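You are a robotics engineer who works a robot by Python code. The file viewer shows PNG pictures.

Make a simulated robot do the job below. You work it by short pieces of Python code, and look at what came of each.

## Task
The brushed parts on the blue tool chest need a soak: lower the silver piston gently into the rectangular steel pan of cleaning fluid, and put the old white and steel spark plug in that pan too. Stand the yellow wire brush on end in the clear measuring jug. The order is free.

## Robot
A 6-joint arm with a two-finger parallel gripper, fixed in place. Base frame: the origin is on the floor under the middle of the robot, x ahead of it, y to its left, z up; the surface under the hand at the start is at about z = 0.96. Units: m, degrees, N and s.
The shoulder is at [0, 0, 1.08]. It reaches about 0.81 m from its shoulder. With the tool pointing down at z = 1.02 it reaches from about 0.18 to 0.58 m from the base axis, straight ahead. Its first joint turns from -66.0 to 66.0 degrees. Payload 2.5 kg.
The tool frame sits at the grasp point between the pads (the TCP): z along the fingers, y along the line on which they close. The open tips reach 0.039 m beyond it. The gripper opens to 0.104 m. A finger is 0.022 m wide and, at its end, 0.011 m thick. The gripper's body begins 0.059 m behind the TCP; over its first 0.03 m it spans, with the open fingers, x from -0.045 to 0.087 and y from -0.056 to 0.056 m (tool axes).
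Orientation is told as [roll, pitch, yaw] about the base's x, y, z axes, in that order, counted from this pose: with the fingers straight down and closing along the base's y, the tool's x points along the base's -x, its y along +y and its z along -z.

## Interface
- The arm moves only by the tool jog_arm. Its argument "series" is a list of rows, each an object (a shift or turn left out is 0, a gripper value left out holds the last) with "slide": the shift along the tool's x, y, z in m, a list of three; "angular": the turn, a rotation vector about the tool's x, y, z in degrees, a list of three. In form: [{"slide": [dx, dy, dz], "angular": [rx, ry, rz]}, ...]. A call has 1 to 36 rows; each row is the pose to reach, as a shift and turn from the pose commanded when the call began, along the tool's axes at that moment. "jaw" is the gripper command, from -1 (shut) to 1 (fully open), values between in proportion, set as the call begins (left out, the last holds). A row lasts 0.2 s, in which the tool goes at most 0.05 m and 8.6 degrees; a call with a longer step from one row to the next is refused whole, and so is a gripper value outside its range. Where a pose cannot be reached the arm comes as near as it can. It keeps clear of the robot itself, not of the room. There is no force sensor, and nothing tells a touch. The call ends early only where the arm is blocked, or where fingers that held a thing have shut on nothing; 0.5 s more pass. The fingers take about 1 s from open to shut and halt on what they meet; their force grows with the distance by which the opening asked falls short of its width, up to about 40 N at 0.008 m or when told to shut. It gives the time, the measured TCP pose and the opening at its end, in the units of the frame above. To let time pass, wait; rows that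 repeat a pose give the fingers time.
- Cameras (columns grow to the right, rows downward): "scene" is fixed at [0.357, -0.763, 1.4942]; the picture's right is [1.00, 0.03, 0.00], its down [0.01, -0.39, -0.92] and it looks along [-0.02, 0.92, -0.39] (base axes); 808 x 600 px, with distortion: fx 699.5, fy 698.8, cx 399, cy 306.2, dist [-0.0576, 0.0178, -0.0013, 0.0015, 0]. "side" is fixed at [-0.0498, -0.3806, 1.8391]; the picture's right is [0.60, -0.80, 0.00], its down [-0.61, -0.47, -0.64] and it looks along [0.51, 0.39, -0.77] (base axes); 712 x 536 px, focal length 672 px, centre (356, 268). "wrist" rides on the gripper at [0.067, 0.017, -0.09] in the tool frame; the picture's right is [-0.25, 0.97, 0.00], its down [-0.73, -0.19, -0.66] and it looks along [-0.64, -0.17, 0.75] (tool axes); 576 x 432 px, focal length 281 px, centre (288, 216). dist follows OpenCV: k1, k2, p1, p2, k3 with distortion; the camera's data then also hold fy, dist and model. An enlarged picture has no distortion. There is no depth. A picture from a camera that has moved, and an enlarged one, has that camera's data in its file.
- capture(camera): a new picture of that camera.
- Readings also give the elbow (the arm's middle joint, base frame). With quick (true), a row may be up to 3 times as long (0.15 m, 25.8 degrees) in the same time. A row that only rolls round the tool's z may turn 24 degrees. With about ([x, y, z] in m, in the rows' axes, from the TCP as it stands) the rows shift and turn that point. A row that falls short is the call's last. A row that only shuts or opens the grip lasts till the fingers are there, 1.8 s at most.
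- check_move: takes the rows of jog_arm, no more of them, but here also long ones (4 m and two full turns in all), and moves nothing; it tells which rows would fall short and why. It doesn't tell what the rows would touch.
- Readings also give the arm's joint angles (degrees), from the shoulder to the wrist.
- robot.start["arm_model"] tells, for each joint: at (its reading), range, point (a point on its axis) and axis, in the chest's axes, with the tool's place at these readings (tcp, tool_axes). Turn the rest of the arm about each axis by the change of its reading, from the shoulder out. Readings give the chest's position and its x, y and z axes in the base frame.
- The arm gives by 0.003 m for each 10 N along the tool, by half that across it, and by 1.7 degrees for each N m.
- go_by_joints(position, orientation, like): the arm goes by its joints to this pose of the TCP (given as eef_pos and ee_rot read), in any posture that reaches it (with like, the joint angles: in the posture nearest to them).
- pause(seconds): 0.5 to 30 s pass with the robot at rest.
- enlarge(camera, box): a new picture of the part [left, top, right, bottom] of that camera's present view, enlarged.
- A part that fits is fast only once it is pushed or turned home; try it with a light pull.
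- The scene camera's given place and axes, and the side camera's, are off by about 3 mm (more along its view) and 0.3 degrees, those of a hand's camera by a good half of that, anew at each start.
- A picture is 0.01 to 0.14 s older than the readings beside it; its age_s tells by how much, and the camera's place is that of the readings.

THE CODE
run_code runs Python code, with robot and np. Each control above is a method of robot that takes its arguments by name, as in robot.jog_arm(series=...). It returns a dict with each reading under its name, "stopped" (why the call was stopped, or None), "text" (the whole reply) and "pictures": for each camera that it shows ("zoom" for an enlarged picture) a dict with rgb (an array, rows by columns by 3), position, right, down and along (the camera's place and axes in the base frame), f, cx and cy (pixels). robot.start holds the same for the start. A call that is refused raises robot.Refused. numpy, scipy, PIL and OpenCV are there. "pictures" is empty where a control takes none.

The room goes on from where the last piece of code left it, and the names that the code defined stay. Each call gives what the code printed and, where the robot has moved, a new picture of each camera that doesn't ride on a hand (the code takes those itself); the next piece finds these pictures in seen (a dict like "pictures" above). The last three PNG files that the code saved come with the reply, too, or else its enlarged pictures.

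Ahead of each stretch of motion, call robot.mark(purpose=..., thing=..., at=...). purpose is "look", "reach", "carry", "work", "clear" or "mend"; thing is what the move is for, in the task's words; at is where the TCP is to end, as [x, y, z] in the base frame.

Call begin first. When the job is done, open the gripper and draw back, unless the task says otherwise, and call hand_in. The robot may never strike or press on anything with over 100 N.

Request:
begin()

```text
The code runs in /workdir/runs/start0.
clock: 0.0
eef_pos: [0.2781, 0.0851, 1.2958]
ee_rot: [0.1, -0.1, -0.1]
finger_gap: 0.1038
joint angles: [-17.0, 1.7, 0.0, 73.5, -48.4, 132.3, -31.5]
elbow: [0.0365, 0.0081, 1.4075]
chest position: [0.0004, -0.0, 1.0799]
chest axes: [[1.0, -0.0004, 0.0], [0.0004, 1.0, 0.0], [0.0, 0.0, 1.0]]
at 0 s; pictures: scene, side
```

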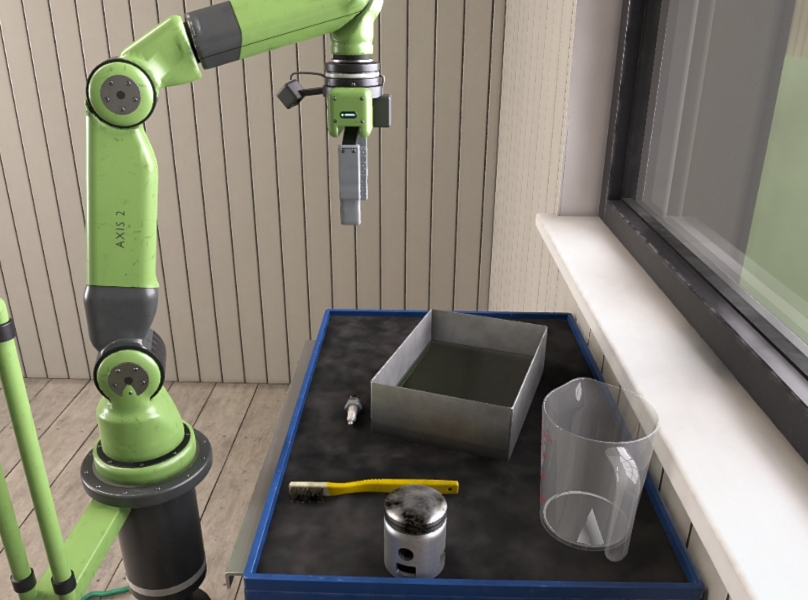

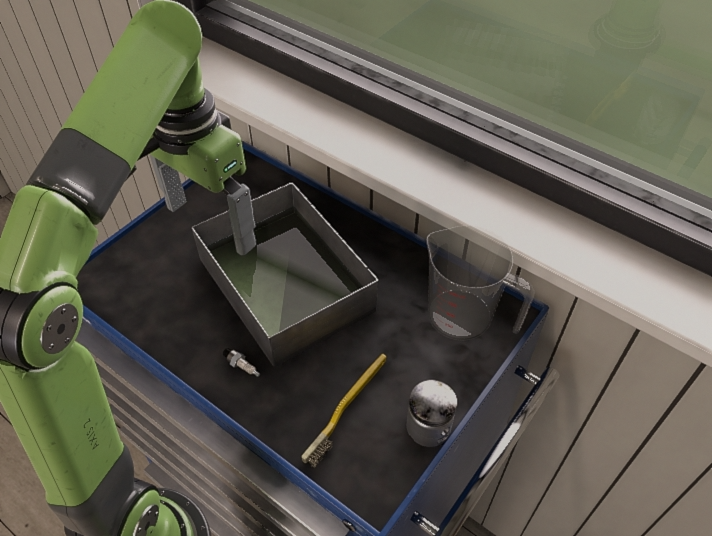

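```python
import json
from PIL import Image
print(robot.start.keys())
for k,v in robot.start.items():
    if k!='pictures': print(k, v)
for c,p in robot.start['pictures'].items():
    print(c,{k:(v if k!='rgb' else v.shape) for k,v in p.items()})
r=robot.capture(camera='wrist'); 
print(r['text']); p=r['pictures']['wrist']; print({k:(v if k!='rgb' else v.shape) for k,v in p.items()})
Image.fromarray(p['rgb']).resize((1152,864)).save('w0.png'); W0=p
```

```text
dict_keys(['stopped', 'text', 'clock', 'eef_pos', 'ee_rot', 'finger_gap', 'joint angles', 'elbow', 'chest position', 'chest axes', 'pictures', 'arm_model'])
stopped None
text clock: 0.0
eef_pos: [0.2781, 0.0851, 1.2958]
ee_rot: [0.1, -0.1, -0.1]
finger_gap: 0.1038
joint angles: [-17.0, 1.7, 0.0, 73.5, -48.4, 132.3, -31.5]
elbow: [0.0365, 0.0081, 1.4075]
chest position: [0.0004, -0.0, 1.0799]
chest axes: [[1.0, -0.0004, 0.0], [0.0004, 1.0, 0.0], [0.0, 0.0, 1.0]]
clock 0.0
eef_pos [0.2781, 0.0851, 1.2958]
ee_rot [0.1, -0.1, -0.1]
finger_gap 0.1038
joint angles [-17.0, 1.7, 0.0, 73.5, -48.4, 132.3, -31.5]
elbow [0.0365, 0.0081, 1.4075]
chest position [0.0004, -0.0, 1.0799]
chest axes [[1.0, -0.0004, 0.0], [0.0004, 1.0, 0.0], [0.0, 0.0, 1.0]]
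arm_model {'at': [-16.98, 1.66, 0.0, 73.49, -48.41, 132.31, -31.48], 'range': [[-64.0, 64.0], [-84.0, 118.0], [0.0, 0.0], [2.0, 147.0], [-164.0, 164.0], [-164.0, 164.0], [-172.0, 172.0]], 'point': [[0.0, 0.0, -0.115], [0.0, 0.0, 0.0], [0.0027, 0.0008, 0.099], [0.0353, 0.0108, 0.3291], [0.1085, 0.0331, 0.3777], [0.2782, 0.085, 0.4247], [0.2783, 0.0851, 0.3607]], 'axis': [[0.0, 0.0, -1.0], [-0.2921, 0.9564, 0.0], [0.0, 0.0, 0.0], [-0.2921, 0.9564, 0.0], [0.9244, 0.2823, 0.2563], [0.4532, 0.7395, -0.4977], [0.0011, 0.0026, -1.0]], 'slides': [False, False, False, False, False, False, False], 'tcp': [0.2784, 0.0855, 0.2162], 'tool_axes': [[-1.0, 0.0006, -0.0011], [0.0006, 1.0, 0.0026], [0.0011, 0.0026, -1.0]]}
scene {'position': array([ 0.357 , -0.763 ,  1.4942]), 'right': array([0.9997, 0.0263, 0.    ]), 'down': array([ 0.0103, -0.3922, -0.9198]), 'along': array([-0.0242,  0.9195, -0.3924]), 'f': 699.5, 'cx': 399.0, 'cy': 306.2, 'fy': 698.8, 'dist': array([-0.0576,  0.0178, -0.0013,  0.0015,  0.    ]), 'model': 'radial', 'age_s': 0.095, 'rgb': (600, 808, 3)}
wrist {'position': array([0.2117, 0.1033, 1.3853]), 'right': array([0.2528, 0.9675, 0.0025]), 'down': array([ 0.7294, -0.1923,  0.6565]), 'along': array([ 0.6357, -0.1641, -0.7544]), 'f': 281.1, 'cx': 288.0, 'cy': 216.0, 'age_s': 0.032, 'rgb': (432, 576, 3)}
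side {'position': array([-0.0498, -0.3806,  1.8391]), 'right': array([ 0.6043, -0.7967,  0.    ]), 'down': array([-0.6131, -0.465 , -0.6386]), 'along': array([ 0.5088,  0.3859, -0.7695]), 'f': 672.1, 'cx': 356.0, 'cy': 268.0, 'age_s': 0.091, 'rgb': (536, 712, 3)}
taken
{'position': array([0.2117, 0.1033, 1.3853]), 'right': array([0.2528, 0.9675, 0.0025]), 'down': array([ 0.7294, -0.1923,  0.6565]), 'along': array([ 0.6357, -0.1641, -0.7544]), 'f': 281.1, 'cx': 288.0, 'cy': 216.0, 'age_s': 0.032, 'rgb': (432, 576, 3)}
at 0 s; pictures: w0.png
```

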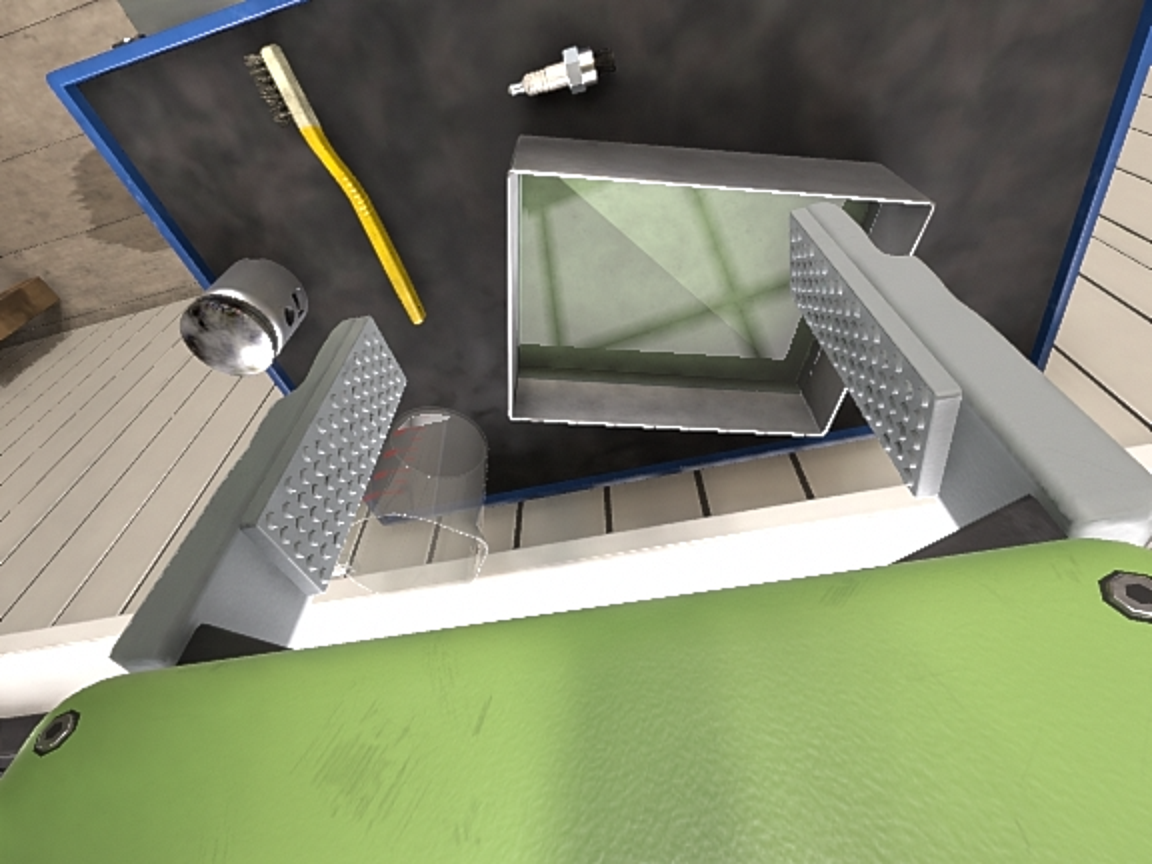

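```python
Z={}
def enl(name,cam,box):
    r=robot.enlarge(camera=cam,box=box); p=r['pictures']['zoom']; Z[name]=p
    Image.fromarray(p['rgb']).save(name+'.png'); print(name,{k:(v if k!='rgb' else v.shape) for k,v in p.items()})
enl('sc1','scene',[270,440,490,600])
enl('sc2','scene',[330,290,570,470])
enl('sc3','scene',[490,360,720,580])
```

```text
sc1 {'position': array([ 0.357 , -0.763 ,  1.4942]), 'right': array([0.9997, 0.0263, 0.    ]), 'down': array([ 0.0103, -0.3922, -0.9198]), 'along': array([-0.0242,  0.9195, -0.3924]), 'f': 2537.3, 'cx': 474.9, 'cy': -483.3, 'age_s': 0.095, 'rgb': (603, 808, 3)}
sc2 {'position': array([ 0.357 , -0.763 ,  1.4942]), 'right': array([0.9997, 0.0263, 0.    ]), 'down': array([ 0.0103, -0.3922, -0.9198]), 'along': array([-0.0242,  0.9195, -0.3924]), 'f': 2325.4, 'cx': 233.3, 'cy': 53.8, 'age_s': 0.095, 'rgb': (603, 808, 3)}
sc3 {'position': array([ 0.357 , -0.763 ,  1.4942]), 'right': array([0.9997, 0.0263, 0.    ]), 'down': array([ 0.0103, -0.3922, -0.9198]), 'along': array([-0.0242,  0.9195, -0.3924]), 'f': 1867.5, 'cx': -153.8, 'cy': -144.1, 'age_s': 0.095, 'rgb': (603, 808, 3)}
at 0 s; pictures: sc1.png, sc2.png, sc3.png
```

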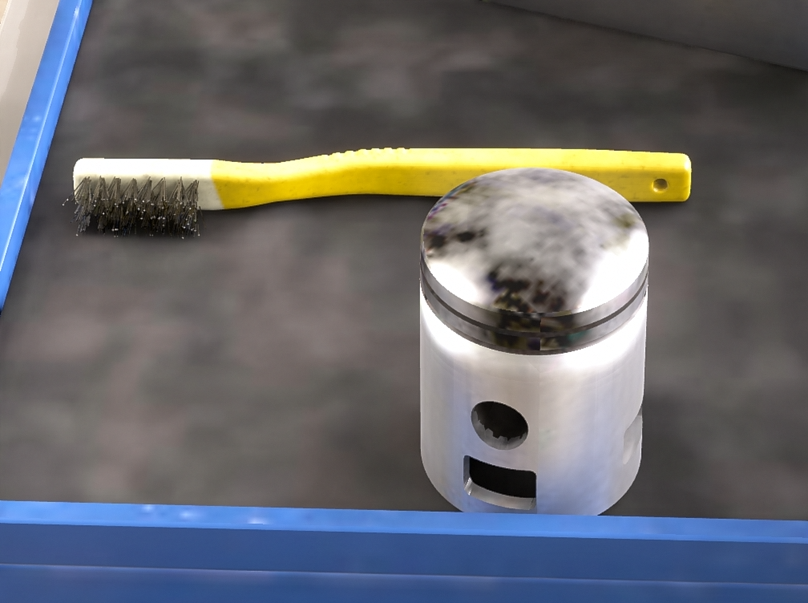

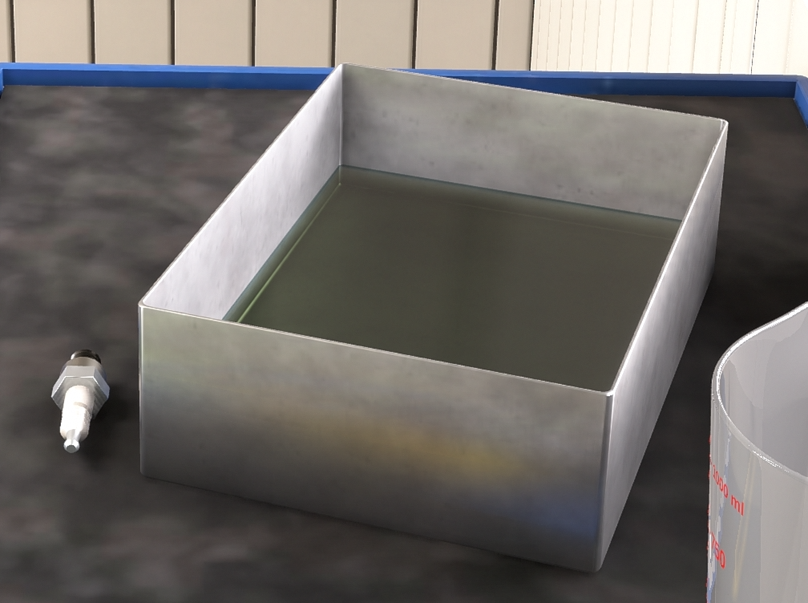

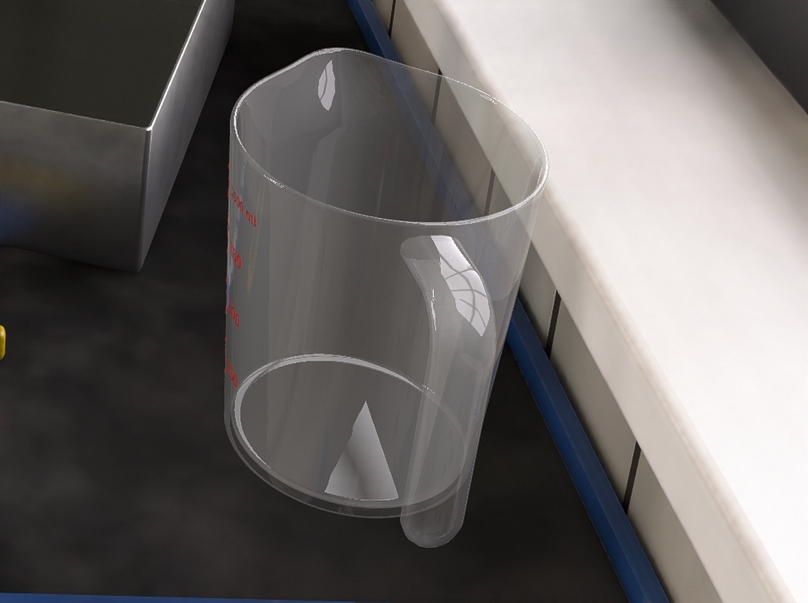

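```python
enl('sd1','side',[285,340,475,480])
enl('sd2','side',[175,170,395,390])
enl('sd3','side',[400,210,560,350])
```

```text
sd1 {'position': array([-0.0498, -0.3806,  1.8391]), 'right': array([ 0.6043, -0.7967,  0.    ]), 'down': array([-0.6131, -0.465 , -0.6386]), 'along': array([ 0.5088,  0.3859, -0.7695]), 'f': 2518.7, 'cx': 266.1, 'cy': -264.1, 'age_s': 0.091, 'rgb': (536, 712, 3)}
sd2 {'position': array([-0.0498, -0.3806,  1.8391]), 'right': array([ 0.6043, -0.7967,  0.    ]), 'down': array([-0.6131, -0.465 , -0.6386]), 'along': array([ 0.5088,  0.3859, -0.7695]), 'f': 1637.6, 'cx': 529.0, 'cy': 238.8, 'age_s': 0.091, 'rgb': (536, 712, 3)}
sd3 {'position': array([-0.0498, -0.3806,  1.8391]), 'right': array([ 0.6043, -0.7967,  0.    ]), 'down': array([-0.6131, -0.465 , -0.6386]), 'along': array([ 0.5088,  0.3859, -0.7695]), 'f': 2573.3, 'cx': -118.7, 'cy': 222.1, 'age_s': 0.091, 'rgb': (536, 712, 3)}
at 0 s; pictures: sd1.png, sd2.png, sd3.png
```

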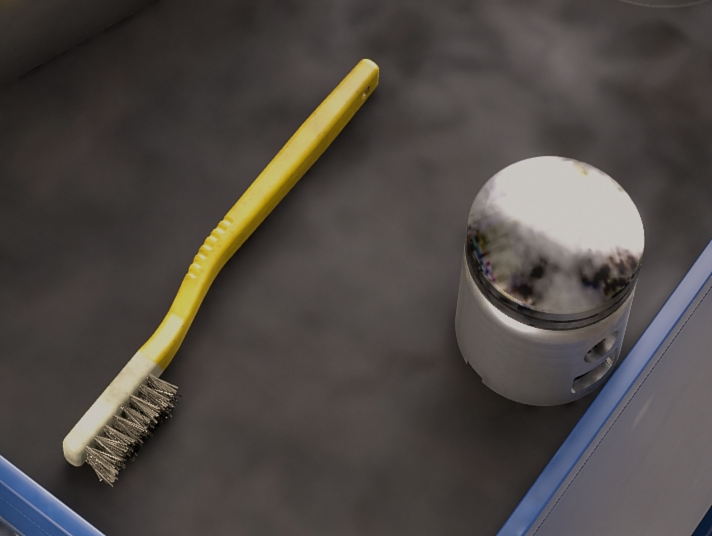

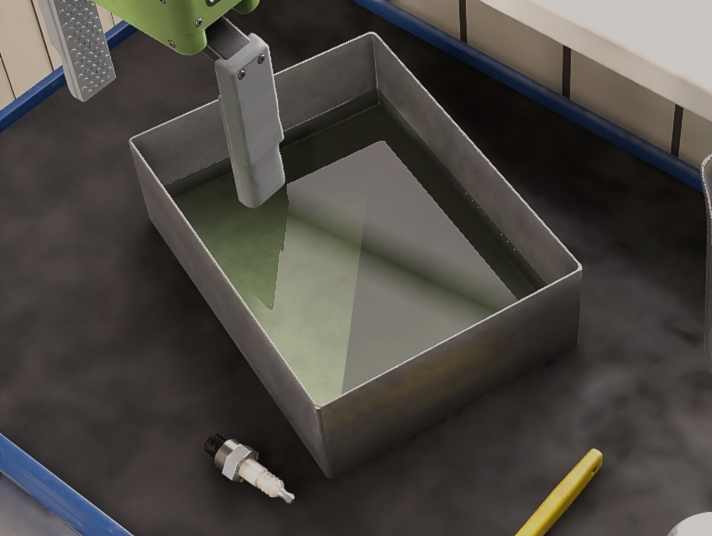

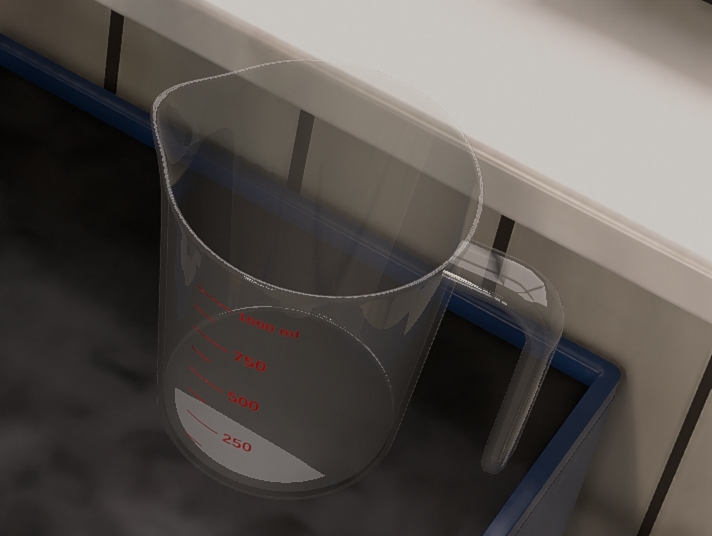

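```python
np.set_printoptions(precision=4,suppress=True)
def ray(p,u,v):
    d=np.array(p['along'])+np.array(p['right'])*(u-p['cx'])/p['f']+np.array(p['down'])*(v-p['cy'])/p.get('fy',p['f'])
    return np.array(p['position']),d/np.linalg.norm(d)
def tri(*obs):
    A=np.zeros((3,3));b=np.zeros(3);R=[ray(*o) for o in obs]
    for o,d in R:
        M=np.eye(3)-np.outer(d,d);A+=M;b+=M@o
    x=np.linalg.solve(A,b)
    return x,[round(float(np.linalg.norm(np.cross(x-o,d))),4) for o,d in R]
def atz(p,u,v,z):
    o,d=ray(p,u,v);return o+d*(z-o[2])/d[2]
def proj(p,X):
    d=np.array(X)-p['position'];z=d@p['along']
    return np.stack([p['cx']+p['f']*(d@p['right'])/z,p['cy']+p['f']*(d@p['down'])/z],-1)
w=lambda u,v:(W0,u/2,v/2)
print('pan near-left top',tri((Z['sc2'],141,304),(Z['sd2'],320,407),w(511,171)))
print('pan near-right top',tri((Z['sc2'],611,394),(Z['sd2'],581,267),w(511,418)))
print('pan far-right top',tri((Z['sc2'],727,120),(Z['sd2'],373,32),w(826,434)))
print('pan far-left top',tri((Z['sc2'],342,64),(Z['sd2'],131,140),w(934,204)))
print('pan near-left bot',tri((Z['sc2'],142,475),(Z['sd2'],331,478),w(520,136)))
print('pan near-right bot',tri((Z['sc2'],598,572),(Z['sd2'],579,343)))
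print('plug tip',tri((Z['sc2'],71,449),(Z['sd2'],292,499),w(510,91)))
print('plug thread end',tri((Z['sc2'],87,357),(Z['sd2'],210,442),w(613,60)))
print('brush handle end',tri((Z['sc1'],690,160),(Z['sd1'],371,62),w(421,322)))
print('brush head end',tri((Z['sc1'],76,165),(Z['sd1'],69,452),w(268,47)))
print('brush colour change',tri((Z['sc1'],212,164),(Z['sd1'],145,355),w(311,128)))
print('piston top',tri((Z['sc1'],535,238),(Z['sd1'],556,234),w(228,334)))
enl('p1','scene',[325,385,385,435]);enl('p2','side',[210,338,275,386]);enl('p3','wrist',[240,10,320,60])
```

```text
pan near-left top (array([0.3   , 0.0411, 1.0423]), [0.0011, 0.0029, 0.0022])
pan near-right top (array([ 0.4773, -0.0191,  1.0407]), [0.0009, 0.0022, 0.0022])
pan far-right top (array([0.5608, 0.2248, 1.0401]), [0.0016, 0.003, 0.0031])
pan far-left top (array([0.3823, 0.281 , 1.0434]), [0.0005, 0.002, 0.0024])
pan near-left bot (array([0.2995, 0.041 , 0.9636]), [0.001, 0.0023, 0.0016])
pan near-right bot (array([ 0.4765, -0.0227,  0.9655]), [0.0002, 0.0002])
plug tip (array([0.2706, 0.0448, 0.9734]), [0.0011, 0.0017, 0.001])
plug thread end (array([0.2703, 0.1119, 0.9764]), [0.0005, 0.001, 0.0007])
brush handle end (array([ 0.41  , -0.0815,  0.9742]), [0.0014, 0.0027, 0.0019])
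brush head end (array([ 0.2106, -0.0905,  0.9745]), [0.002, 0.0028, 0.002])
brush colour change (array([ 0.2559, -0.0893,  0.9755]), [0.0025, 0.0026, 0.0022])
piston top (array([ 0.3584, -0.1958,  1.0327]), [0.0022, 0.0041, 0.0043])
p1 {'position': array([ 0.357 , -0.763 ,  1.4942]), 'right': array([0.9997, 0.0263, 0.    ]), 'down': array([ 0.0103, -0.3922, -0.9198]), 'along': array([-0.0242,  0.9195, -0.3924]), 'f': 8356.6, 'cx': 931.6, 'cy': -943.6, 'age_s': 0.095, 'rgb': (603, 808, 3)}
p2 {'position': array([-0.0498, -0.3806,  1.8391]), 'right': array([ 0.6043, -0.7967,  0.    ]), 'down': array([-0.6131, -0.465 , -0.6386]), 'along': array([ 0.5088,  0.3859, -0.7695]), 'f': 7362.4, 'cx': 1599.3, 'cy': -761.7, 'age_s': 0.091, 'rgb': (536, 712, 3)}
p3 {'position': array([0.2117, 0.1033, 1.3853]), 'right': array([0.2528, 0.9675, 0.0025]), 'down': array([ 0.7294, -0.1923,  0.6565]), 'along': array([ 0.6357, -0.1641, -0.7544]), 'f': 2024.2, 'cx': 345.6, 'cy': 1519.2, 'age_s': 0.032, 'rgb': (432, 576, 3)}
at 0 s; pictures: p1.png, p2.png, p3.png
```

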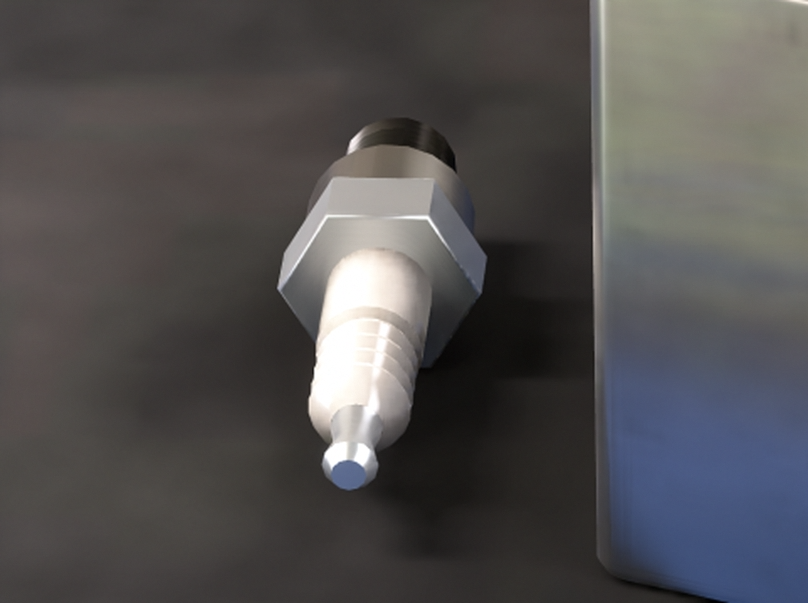

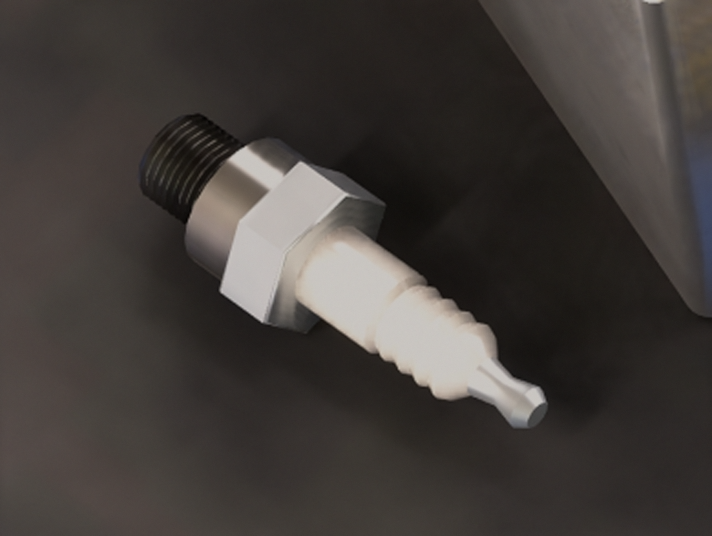

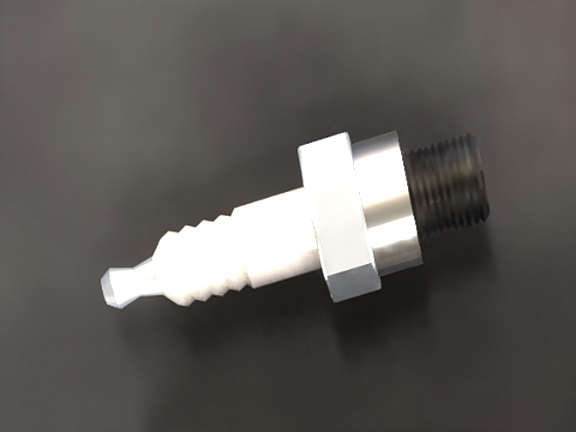

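```python
enl('w1','wrist',[80,10,260,200]);enl('w2','wrist',[240,50,480,230]);enl('w3','wrist',[150,190,280,310])
```

```text
w1 {'position': array([0.2117, 0.1033, 1.3853]), 'right': array([0.2528, 0.9675, 0.0025]), 'down': array([ 0.7294, -0.1923,  0.6565]), 'along': array([ 0.6357, -0.1641, -0.7544]), 'f': 639.2, 'cx': 556.3, 'cy': 468.4, 'age_s': 0.032, 'rgb': (432, 576, 3)}
w2 {'position': array([0.2117, 0.1033, 1.3853]), 'right': array([0.2528, 0.9675, 0.0025]), 'down': array([ 0.7294, -0.1923,  0.6565]), 'along': array([ 0.6357, -0.1641, -0.7544]), 'f': 674.7, 'cx': 115.2, 'cy': 398.4, 'age_s': 0.032, 'rgb': (432, 576, 3)}
w3 {'position': array([0.2117, 0.1033, 1.3853]), 'right': array([0.2528, 0.9675, 0.0025]), 'down': array([ 0.7294, -0.1923,  0.6565]), 'along': array([ 0.6357, -0.1641, -0.7544]), 'f': 1012.1, 'cx': 550.8, 'cy': 93.6, 'age_s': 0.032, 'rgb': (432, 576, 3)}
at 0 s; pictures: w1.png, w2.png, w3.png
```

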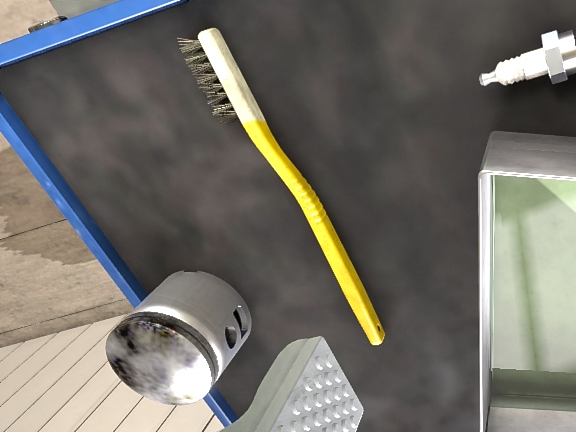

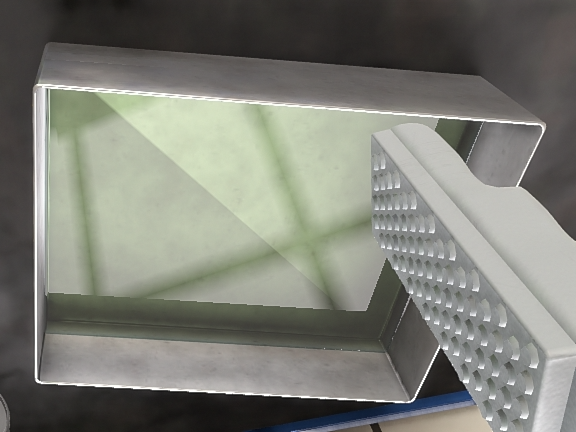

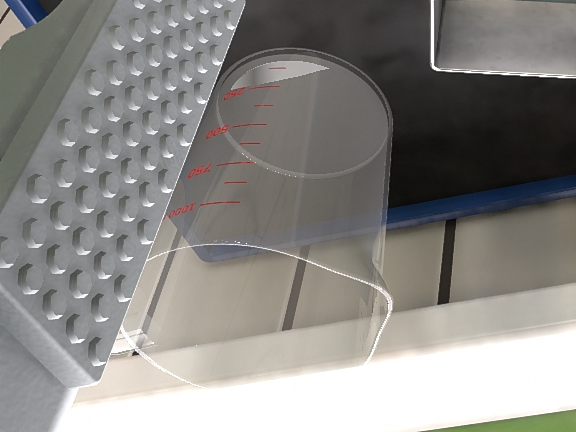

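```python
enl('g1','scene',[260,40,420,240]);enl('g2','side',[130,110,290,270]);enl('b1','scene',[280,465,380,515])
```

```text
g1 {'position': array([ 0.357 , -0.763 ,  1.4942]), 'right': array([0.9997, 0.0263, 0.    ]), 'down': array([ 0.0103, -0.3922, -0.9198]), 'along': array([-0.0242,  0.9195, -0.3924]), 'f': 2080.4, 'cx': 581.7, 'cy': 799.7, 'age_s': 0.095, 'rgb': (603, 808, 3)}
g2 {'position': array([-0.0498, -0.3806,  1.8391]), 'right': array([ 0.6043, -0.7967,  0.    ]), 'down': array([-0.6131, -0.465 , -0.6386]), 'along': array([ 0.5088,  0.3859, -0.7695]), 'f': 2251.6, 'cx': 845.1, 'cy': 529.3, 'age_s': 0.091, 'rgb': (536, 712, 3)}
b1 {'position': array([ 0.357 , -0.763 ,  1.4942]), 'right': array([0.9997, 0.0263, 0.    ]), 'down': array([ 0.0103, -0.3922, -0.9198]), 'along': array([-0.0242,  0.9195, -0.3924]), 'f': 5600.7, 'cx': 961.2, 'cy': -1181.2, 'age_s': 0.095, 'rgb': (603, 808, 3)}
at 0 s; pictures: g1.png, g2.png, b1.png
```

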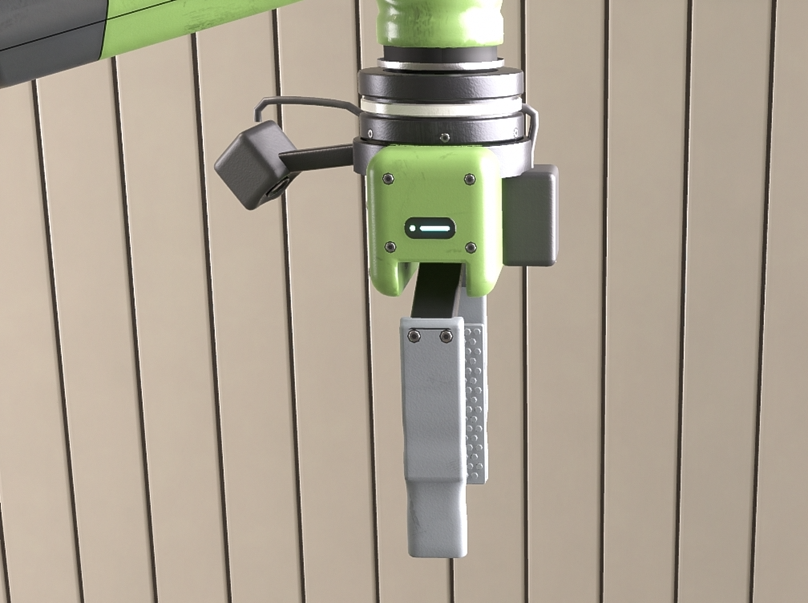

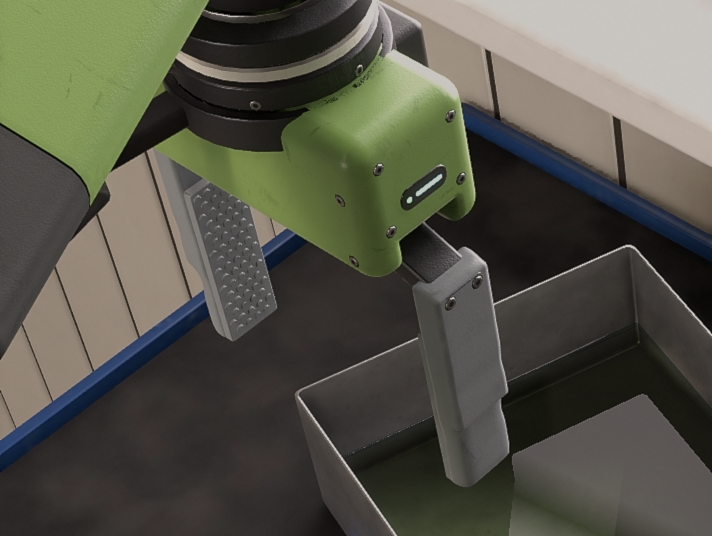

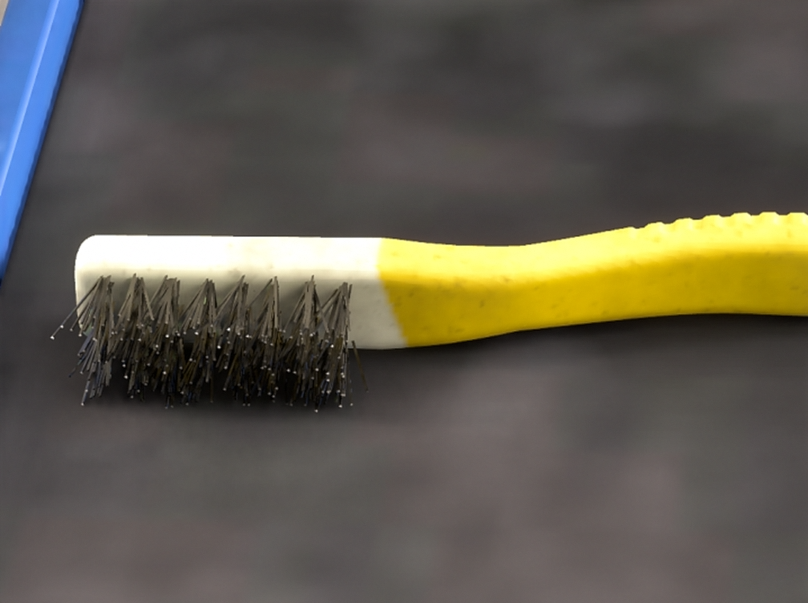

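```python
from scipy.optimize import least_squares
from scipy.spatial.transform import Rotation as Rot
camof=lambda n:{'sc':0,'p1':0,'g1':0,'b1':0,'sd':1,'p2':1,'g2':1,'p3':2,'w1':2,'w2':2,'w3':2}[n[:2]]
pts={
'pNL':[('sc2',141,304),('sd2',320,407),('w2',35,86)],
'pNR':[('sc2',611,394),('sd2',581,267),('w2',37,382)],
'pFR':[('sc2',726,120),('sd2',373,32),('w2',413,402)],
'pFL':[('sc2',342,64),('sd2',131,140),('w2',545,124)],
'pNLb':[('sc2',142,475),('sd2',331,478),('w2',47,43)],
'hNL':[('p1',326,215),('p2',284,254),('p3',299,148)],
'hNR':[('p1',429,216),('p2',347,194),('p3',328,277)],
'hFL':[('p1',333,178),('p2',240,221),('p3',348,132)],
'hFR':[('p1',433,178),('p2',301,161),('p3',375,262)],
'tip':[('p1',348,474),('p2',538,414),('p3',103,290)],
'hole':[('sc1',660,185),('sd1',367,92),('w1',379,328)],
'spout':[('sc3',333,48),('sd3',158,98),('w3',390,300)],
}
tcp0=np.array(robot.start['eef_pos'])
known=[(tcp0+[0,-0.061,-0.039],('g1',438,558)),(tcp0+[-0.011,0.052,-0.039],('g2',234,341)),(tcp0+[0.011,0.052,-0.039],('g2',277,308)),(tcp0+[0.011,0.052,-0.039],('g1',486,484))]
def corr(p,c):
    q=dict(p);R=Rot.from_rotvec(c[3:]).as_matrix()
    q['position']=p['position']+c[:3]
    for k in('right','down','along'):q[k]=R@p[k]
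    return q
names=list(pts)
X0=np.array([tri(*[(Z[n],u,v) for n,u,v in pts[k]])[0] for k in names])
for X,(n,u,v) in known: print(n,proj(Z[n],X),u,v)
def res(x):
    C=x[:18].reshape(3,6);X=x[18:].reshape(-1,3);r=[]
    for i,k in enumerate(names):
        for n,u,v in pts[k]:
            o,d=ray(corr(Z[n],C[camof(n)]),u,v);r+=list(np.cross(X[i]-o,d)/(0.003 if k=='spout' else 0.0006))
    for Xk,(n,u,v) in known:
        o,d=ray(corr(Z[n],C[camof(n)]),u,v);r+=list(np.cross(Xk-o,d)/0.001)
    for i,s in enumerate([1,1,.55]):
        r+=list(C[i,:3]/(0.003*s))+list(C[i,3:]/np.radians(0.3*s))
    r+=list((X[:4,2]-X[:4,2].mean())/0.0004)
    return np.array(r)
s=least_squares(res,np.r_[np.zeros(18),X0.ravel()],x_scale=0.001)
C=s.x[:18].reshape(3,6);XX=dict(zip(names,s.x[18:].reshape(-1,3)))
print(s.cost,C[:,:3],np.degrees(C[:,3:]))
for k in XX:print(k,XX[k])
ZC={n:corr(Z[n],C[camof(n)]) for n in Z}
def fitcirc(obs,x0):
    def r(x):
        return [np.linalg.norm(atz(ZC[n],u,v,x[2])[:2]-x[:2])-x[3] for n,u,v in obs]
    s=least_squares(r,x0);return s.x,np.abs(s.fun).max()
print('piston top',fitcirc([('sc1',422,240),('sc1',648,243),('sc1',535,318),('sc1',470,303),('sc1',610,299),('sd1',468,232),('sd1',644,238),('sd1',556,314),('sd1',556,156),('w1',107,345),('w1',212,378),('w1',160,319),('w1',175,404)],[.358,-.196,1.03,.033]))
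print('piston bottom',fitcirc([('sc1',422,455),('sc1',458,510),('sc1',602,513),('sc1',640,465),('sd1',456,325),('sd1',540,405),('sd1',500,396),('w1',190,271),('w1',251,318),('w1',232,285)],[.358,-.196,.96,.033]))
print('jug top',fitcirc([('sc3',234,130),('sc3',280,187),('sc3',350,213),('sc3',440,223),('sc3',520,204),('sc3',548,165),('sc3',500,103),('sd3',190,232),('sd3',255,282),('sd3',340,297),('sd3',420,281),('sd3',470,238),('sd3',482,190),('w3',225,244),('w3',160,257),('w3',140,350),('w3',200,386)],[.55,-.13,1.1,.06]))
print('jug bottom',fitcirc([('sc3',225,420),('sc3',260,480),('sc3',370,518),('sc3',310,507),('sd3',160,410),('sd3',200,472),('sd3',280,499),('sd3',360,476),('w3',290,47),('w3',360,68),('w3',392,112),('w3',230,66)],[.55,-.13,.96,.05]))
print('brush top line')
for u,v in [(208,30),(230,75),(255,121),(272,148),(290,172),(305,192),(318,217),(335,256),(355,298),(375,343)]: print(atz(ZC['w1'],u,v,0.975))
for u,v in [(69,448),(105,402),(143,355),(170,328),(185,290),(200,260),(225,225),(270,172),(320,115),(369,63)]: print(atz(ZC['sd1'],u,v,0.975))
```

```text
g1 [433.8886 568.1008] 438 558
g2 [230.2326 353.5211] 234 341
g2 [275.115  318.8963] 277 308
g1 [481.999  494.4241] 486 484
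81.78091755143353 [[ 0.0023 -0.0014 -0.0017]
 [-0.0004  0.0012 -0.0029]
 [ 0.0002 -0.0013 -0.0006]] [[-0.1074 -0.0898  0.2872]
 [-0.1204  0.0934  0.1101]
 [-0.2121 -0.002  -0.2223]]
pNL [0.2987 0.0384 1.04  ]
pNR [ 0.4754 -0.0216  1.0398]
pFR [0.5572 0.2199 1.04  ]
pFL [0.3807 0.2793 1.0401]
pNLb [0.2982 0.0385 0.9609]
hNL [0.2608 0.0815 0.9806]
hNR [0.2753 0.0813 0.9807]
hFL [0.2608 0.0899 0.9806]
hFR [0.2751 0.0897 0.981 ]
tip [0.2691 0.0419 0.9707]
hole [ 0.4008 -0.0854  0.9625]
spout [ 0.5449 -0.0609  1.1053]
piston top (array([ 0.358 , -0.1985,  1.0324,  0.0315]), np.float64(0.002036583619643706))
piston bottom (array([ 0.3583, -0.1999,  0.9599,  0.0316]), np.float64(0.0012368700336541152))
jug top (array([ 0.5509, -0.1307,  1.1043,  0.0593]), np.float64(0.001636112633787365))
jug bottom (array([ 0.549 , -0.1318,  0.9597,  0.049 ]), np.float64(0.0009596246397718944))
brush top line
[ 0.2104 -0.0898  0.975 ]
[ 0.2316 -0.0905  0.975 ]
[ 0.2555 -0.0899  0.975 ]
[ 0.2709 -0.0881  0.975 ]
[ 0.2856 -0.0848  0.975 ]
[ 0.2985 -0.082   0.975 ]
[ 0.3143 -0.0817  0.975 ]
[ 0.3401 -0.0834  0.975 ]
[ 0.3708 -0.0843  0.975 ]
[ 0.4066 -0.0863  0.975 ]
[ 0.2087 -0.0939  0.975 ]
[ 0.2301 -0.0929  0.975 ]
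[ 0.2529 -0.0923  0.975 ]
[ 0.2673 -0.0935  0.975 ]
[ 0.2828 -0.0883  0.975 ]
[ 0.296 -0.085  0.975]
[ 0.3134 -0.0835  0.975 ]
[ 0.3422 -0.0832  0.975 ]
[ 0.3744 -0.0835  0.975 ]
[ 0.4056 -0.0848  0.975 ]
at 0 s; pictures: none, as the robot has not moved
```

```python
pts.pop('hole');
pts['fA']=[('g2',234,341),('w2',372,136)]
pts['fB']=[('g2',277,308),('w2',372,232),('g1',486,484)]
names=list(pts)
X0=np.array([tri(*[(Z[n],u,v) for n,u,v in pts[k]])[0] for k in names])
print(X0[-2:]-tcp0)
known=[]
s=least_squares(res,np.r_[np.zeros(18),X0.ravel()],x_scale=0.001)
C=s.x[:18].reshape(3,6);XX=dict(zip(names,s.x[18:].reshape(-1,3)))
print(s.cost,C[:,:3],np.degrees(C[:,3:]))
for k in XX:print(k,XX[k])
print(XX['fA']-tcp0,XX['fB']-tcp0)
ZC={n:corr(Z[n],C[camof(n)]) for n in Z}
print('piston top',fitcirc([('sc1',422,240),('sc1',648,243),('sc1',535,318),('sc1',470,303),('sc1',610,299),('sd1',468,232),('sd1',644,238),('sd1',556,314),('sd1',556,156),('w1',107,345),('w1',212,378),('w1',160,319),('w1',175,404)],[.358,-.196,1.03,.033]))
print('piston bottom',fitcirc([('sc1',422,455),('sc1',458,510),('sc1',602,513),('sc1',640,465),('sd1',456,325),('sd1',540,405),('sd1',500,396),('w1',190,271),('w1',251,318),('w1',232,285)],[.358,-.196,.96,.033]))
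print('jug top',fitcirc([('sc3',234,130),('sc3',280,187),('sc3',350,213),('sc3',440,223),('sc3',520,204),('sc3',548,165),('sc3',500,103),('sd3',190,232),('sd3',255,282),('sd3',340,297),('sd3',420,281),('sd3',470,238),('sd3',482,190),('w3',225,244),('w3',160,257),('w3',140,350),('w3',200,386)],[.55,-.13,1.1,.06]))
print('jug bottom',fitcirc([('sc3',225,420),('sc3',260,480),('sc3',370,518),('sc3',310,507),('sd3',160,410),('sd3',200,472),('sd3',280,499),('sd3',360,476),('w3',290,47),('w3',360,68),('w3',392,112),('w3',230,66)],[.55,-.13,.96,.05]))
# fluid level and floor at far-left corner
for v in (166,185):
    o,d=ray(ZC['sc2'],340,v);t=(XX['pFL'][1]-0.002-o[1])/d[1];print('level',o+t*d)
enl('s1','scene',[500,180,808,600]);enl('s2','side',[200,0,712,400]);enl('s3','wrist',[0,120,576,400])
```

```text
[[-0.0089  0.0529 -0.0363]
 [ 0.0119  0.0527 -0.0355]]
58.92309349964062 [[ 0.      0.001  -0.0005]
 [ 0.      0.0002 -0.    ]
 [-0.     -0.0004  0.0002]] [[-0.1071 -0.1515  0.1823]
 [-0.0149  0.1767  0.1189]
 [-0.0911 -0.0626 -0.0991]]
pNL [0.2986 0.0401 1.0413]
pNR [ 0.4753 -0.0197  1.0411]
pFR [0.5574 0.2221 1.0413]
pFL [0.3808 0.2814 1.0414]
pNLb [0.2981 0.0404 0.9623]
hNL [0.2608 0.0832 0.982 ]
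hNR [0.2753 0.0831 0.9822]
hFL [0.2608 0.0916 0.982 ]
hFR [0.2751 0.0915 0.9824]
tip [0.269  0.0437 0.9721]
spout [ 0.5449 -0.0591  1.1065]
fA [0.2672 0.1373 1.2602]
fB [0.2885 0.1377 1.2591]
[-0.0109  0.0522 -0.0356] [ 0.0104  0.0526 -0.0367]
piston top (array([ 0.3579, -0.1965,  1.0335,  0.0314]), np.float64(0.002023048181499308))
piston bottom (array([ 0.358 , -0.1978,  0.9607,  0.0314]), np.float64(0.0019598138982521267))
jug top (array([ 0.5506, -0.1291,  1.1055,  0.059 ]), np.float64(0.0016150991710177504))
jug bottom (array([ 0.5494, -0.1298,  0.9613,  0.0496]), np.float64(0.0009126498196389762))
level [0.3807 0.2794 0.987 ]
level [0.3809 0.2794 0.9764]
s1 {'position': array([ 0.357 , -0.763 ,  1.4942]), 'right': array([0.9997, 0.0263, 0.    ]), 'down': array([ 0.0103, -0.3922, -0.9198]), 'along': array([-0.0242,  0.9195, -0.3924]), 'f': 979.7, 'cx': 212.3, 'cy': 179.4, 'age_s': 0.095, 'rgb': (603, 808, 3)}
s2 {'position': array([-0.0498, -0.3806,  1.8391]), 'right': array([ 0.6043, -0.7967,  0.    ]), 'down': array([-0.6131, -0.465 , -0.6386]), 'along': array([ 0.5088,  0.3859, -0.7695]), 'f': 900.7, 'cx': 235.0, 'cy': 359.1, 'age_s': 0.091, 'rgb': (536, 712, 3)}
s3 {'position': array([0.2117, 0.1033, 1.3853]), 'right': array([0.2528, 0.9675, 0.0025]), 'down': array([ 0.7294, -0.1923,  0.6565]), 'along': array([ 0.6357, -0.1641, -0.7544]), 'f': 281.1, 'cx': 288.0, 'cy': 216.0, 'age_s': 0.032, 'rgb': (432, 576, 3)}
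at 0 s; pictures: s1.png, s2.png, s3.png
```

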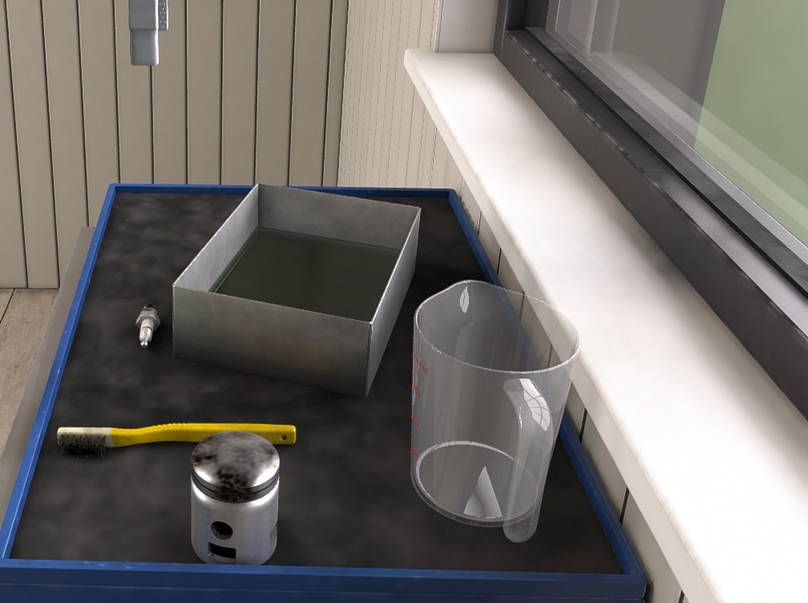

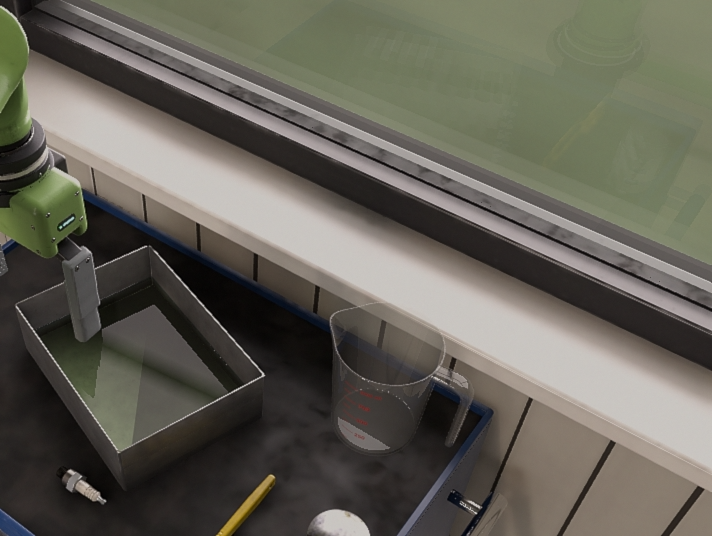

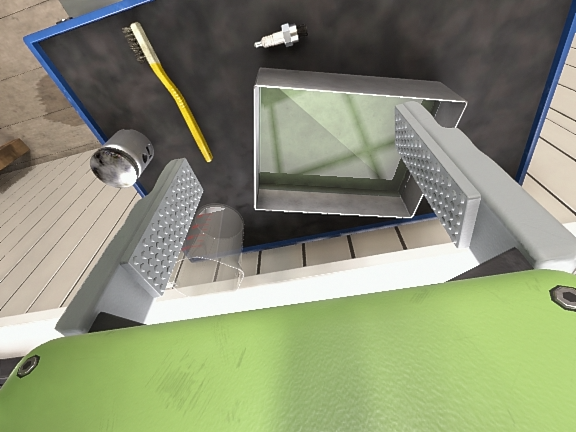

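```python
for k in ('hNL','hFL'): pts[k]=pts[k][:2]
s=least_squares(res,s.x,x_scale=0.001)
C=s.x[:18].reshape(3,6);XX=dict(zip(names,s.x[18:].reshape(-1,3)))
print(s.cost,C[:,:3],np.degrees(C[:,3:]))
for k in XX:print(k,XX[k])
cm={'s1':0,'s2':1,'s3':2}
ZC={n:corr(Z[n],C[cm[n] if n in cm else camof(n)]) for n in Z}
W0c=corr(W0,C[2])
def atx(p,u,v,x):
    o,d=ray(p,u,v);return o+d*(x-o[0])/d[0]
def aty(p,u,v,y):
    o,d=ray(p,u,v);return o+d*(y-o[1])/d[1]
print('finger outline')
for u,v in [(791,212),(830,203),(880,252),(920,258),(965,305),(1150,470),(936,398),(1070,530)]:
    print(atx(W0c,u/2,v/2,tcp0[0]-0.011)-tcp0)
print('body')
for u,v,y in [(368,280,-.056),(502,280,-.056),(435,148,-.056),(556,265,-.02),(556,168,-.02),(214,165,.017),(250,210,.017),(300,170,.017),(265,122,.017),(358,80,0),(524,80,0),(380,20,0),(503,20,0)]:
    print(aty(ZC['g1'],u,v,tcp0[1]+y)-tcp0)
# sill front edge: plane from scene x rays from side
o,d1=ray(ZC['s1'],405,62);_,d2=ray(ZC['s1'],690,600);n=np.cross(d1,d2)
for u,v in [(100,134),(400,296),(700,455)]:
    o2,d=ray(ZC['s2'],u,v);print('sill',o2+d*((o-o2)@n)/(d@n))
print('sill back',atz(ZC['s1'],495,55,1.12),atz(ZC['s1'],806,425,1.12))
print('piston top',fitcirc([('sc1',422,240),('sc1',648,243),('sc1',535,318),('sc1',470,303),('sc1',610,299),('sd1',468,232),('sd1',644,238),('sd1',556,314),('sd1',556,156),('w1',107,345),('w1',212,378),('w1',160,319),('w1',175,404)],[.358,-.196,1.03,.033]))
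print('jug bottom',fitcirc([('sc3',225,420),('sc3',260,480),('sc3',370,518),('sc3',310,507),('sd3',160,410),('sd3',200,472),('sd3',280,499),('sd3',360,476),('w3',290,47),('w3',360,68),('w3',392,112),('w3',230,66)],[.55,-.13,.96,.05]))

AM=robot.start['arm_model'];q0=np.array(AM['at']);CH=np.array([0,0,1.08]);RNG=np.array(AM['range'])
R0=np.diag([-1.,1,-1]);IDX=[0,1,3,4,5,6]
def RPY(r,p,y):return Rot.from_euler('xyz',[r,p,y],degrees=True).as_matrix()@R0
def toRPY(R):return Rot.from_matrix(R@R0).as_euler('xyz',degrees=True)
TA=Rot.from_matrix(np.array(AM['tool_axes']).T).as_matrix()
def fk(q,full=False):
    R=np.eye(3);t=np.zeros(3);P=[]
    for i in range(7):
        p=np.array(AM['point'][i]);P.append(R@p+t+CH)
        if i==2:continue
        a=np.array(AM['axis'][i]);Ri=Rot.from_rotvec(a/np.linalg.norm(a)*np.radians(q[i]-q0[i])).as_matrix()
        t=R@(p-Ri@p)+t;R=R@Ri
    out=(R@np.array(AM['tcp'])+t+CH,R@TA)
    return out+(np.array(P),) if full else out
def ik(p,R,q):
    def f(x):
        qq=np.zeros(7);qq[IDX]=x;pp,RR=fk(qq)
        return np.r_[(pp-p)*1000,np.degrees(Rot.from_matrix(RR@R.T).as_rotvec())*3]
    s=least_squares(f,np.clip(np.array(q)[IDX],RNG[IDX,0]+.01,RNG[IDX,1]-.01),bounds=(RNG[IDX,0],RNG[IDX,1]))
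    qq=np.zeros(7);qq[IDX]=s.x;return qq,np.linalg.norm(s.fun)
def track(poses,q,n=8):
    p,R=fk(q)
    for nm,p1,R1 in poses:
        rv=Rot.from_matrix(R1@R.T).as_rotvec();w_=0;tr=np.zeros(7)
        for t in np.linspace(0,1,n+1)[1:]:
            qn,e=ik(p+(np.array(p1)-p)*t,Rot.from_rotvec(rv*t).as_matrix()@R,q);w_=max(w_,e);tr+=abs(qn-q);q=qn
        print(nm,q.round(0),round(w_,2),'travel',tr.round(0));p,R=np.array(p1),R1
    return q
for yw in (90,-90):
    track([('plug',[.268,.087,1.003],RPY(0,0,yw)),('up',[.28,.1,1.11],RPY(0,0,yw)),('pan',[.42,.19,1.003],RPY(0,0,yw)),('pist',[.358,-.197,1.03],RPY(0,0,yw/2)),('pan',[.41,.08,1.03],RPY(0,0,0)),('br',[.395,-.085,1.0],RPY(0,15,0))],q0)
```

```text
5.081635165993685 [[ 0.     -0.     -0.0022]
 [-0.0003 -0.001  -0.0009]
 [ 0.0001  0.0003  0.0009]] [[-0.1206 -0.2435  0.0888]
 [ 0.0072  0.0898  0.1493]
 [-0.0247  0.0092 -0.0795]]
pNL [0.3001 0.0407 1.0383]
pNR [ 0.4776 -0.0194  1.0382]
pFR [0.5605 0.2243 1.0382]
pFL [0.383  0.2841 1.0381]
pNLb [0.2996 0.041  0.9592]
hNL [0.2642 0.0842 0.9788]
hNR [0.2766 0.0841 0.9789]
hFL [0.2643 0.0926 0.9788]
hFR [0.2765 0.0926 0.9791]
tip [0.2703 0.0444 0.969 ]
spout [ 0.5471 -0.0591  1.1045]
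fA [0.269  0.1392 1.257 ]
fB [0.2902 0.1393 1.2564]
finger outline
[-0.011   0.0532 -0.0346]
[-0.011   0.0613 -0.0342]
[-0.011   0.0615 -0.0084]
[-0.011   0.0661 -0.0032]
[-0.011   0.0654  0.0133]
[-0.011   0.0659  0.0489]
[-0.011   0.0527  0.0323]
[-0.011   0.055   0.0546]
body
[-0.0229 -0.056   0.0671]
[ 0.0275 -0.056   0.0676]
[ 0.0035 -0.056   0.1148]
[ 0.0463 -0.02    0.0676]
[ 0.0464 -0.02    0.1041]
[-0.0927  0.017   0.1002]
[-0.0792  0.017   0.0827]
[-0.0581  0.017   0.0985]
[-0.0712  0.017   0.1168]
[-0.0312 -0.      0.1342]
[ 0.0332 -0.      0.1346]
[-0.0219 -0.      0.156 ]
[ 0.0253 -0.      0.1563]
sill [0.513  0.2351 1.2337]
sill [ 0.5347 -0.1387  1.1957]
sill [ 0.5461 -0.4392  1.1754]
sill back [0.7103 0.5509 1.12  ] [ 0.7071 -0.2628  1.12  ]
piston top (array([ 0.3592, -0.1971,  1.0315,  0.0315]), np.float64(0.0024870226019942723))
jug bottom (array([ 0.5515, -0.1297,  0.9584,  0.0495]), np.float64(0.0007617321766845431))
plug [-18.  10.   0. 129. -12.  47. -84.] 0.0 travel [ 1. 16.  0. 56. 36. 85. 53.]
up [-20.   2.   0. 113. -22.  76. -92.] 0.0 travel [ 2.  8.  0. 17.  9. 30.  8.]
pan [-24.  36.   0.  86. -19.  68. -84.] 0.0 travel [ 5. 34.  0. 27.  3. 10.  7.]
pist [ 29.  26.   0.  98. -18.  66. -92.] 0.0 travel [53. 16.  0. 26.  4. 13. 11.]
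pan [-11.  27.   0.  95. -18.  67.  -7.] 0.0 travel [40.  8.  0. 13.  2.  6. 84.]
br [ 11.  36.   0.  88. -27.  84. -34.] 0.0 travel [22.  9.  0.  8.  9. 17. 26.]
plug [-18.  10.   0. 129. -12.  47.  96.] 0.0 travel [  1.  16.   0.  56.  36.  85. 127.]
up [-20.   2.   0. 113. -22.  76.  88.] 0.0 travel [ 2.  8.  0. 17.  9. 30.  8.]
pan [-24.  36.   0.  86. -19.  68.  96.] 0.0 travel [ 5. 34.  0. 27.  3. 10.  7.]
pist [ 29.  26.   0.  98. -18.  66.  -2.] 0.0 travel [53. 16.  0. 26.  4. 13. 97.]
pan [-11.  27.   0.  95. -18.  67.  -7.] 0.0 travel [40.  8.  0. 13.  2.  6.  6.]
br [ 11.  36.   0.  88. -27.  84. -34.] 0.0 travel [22.  9.  0.  8.  9. 17. 26.]
at 0 s; pictures: none, as the robot has not moved
```

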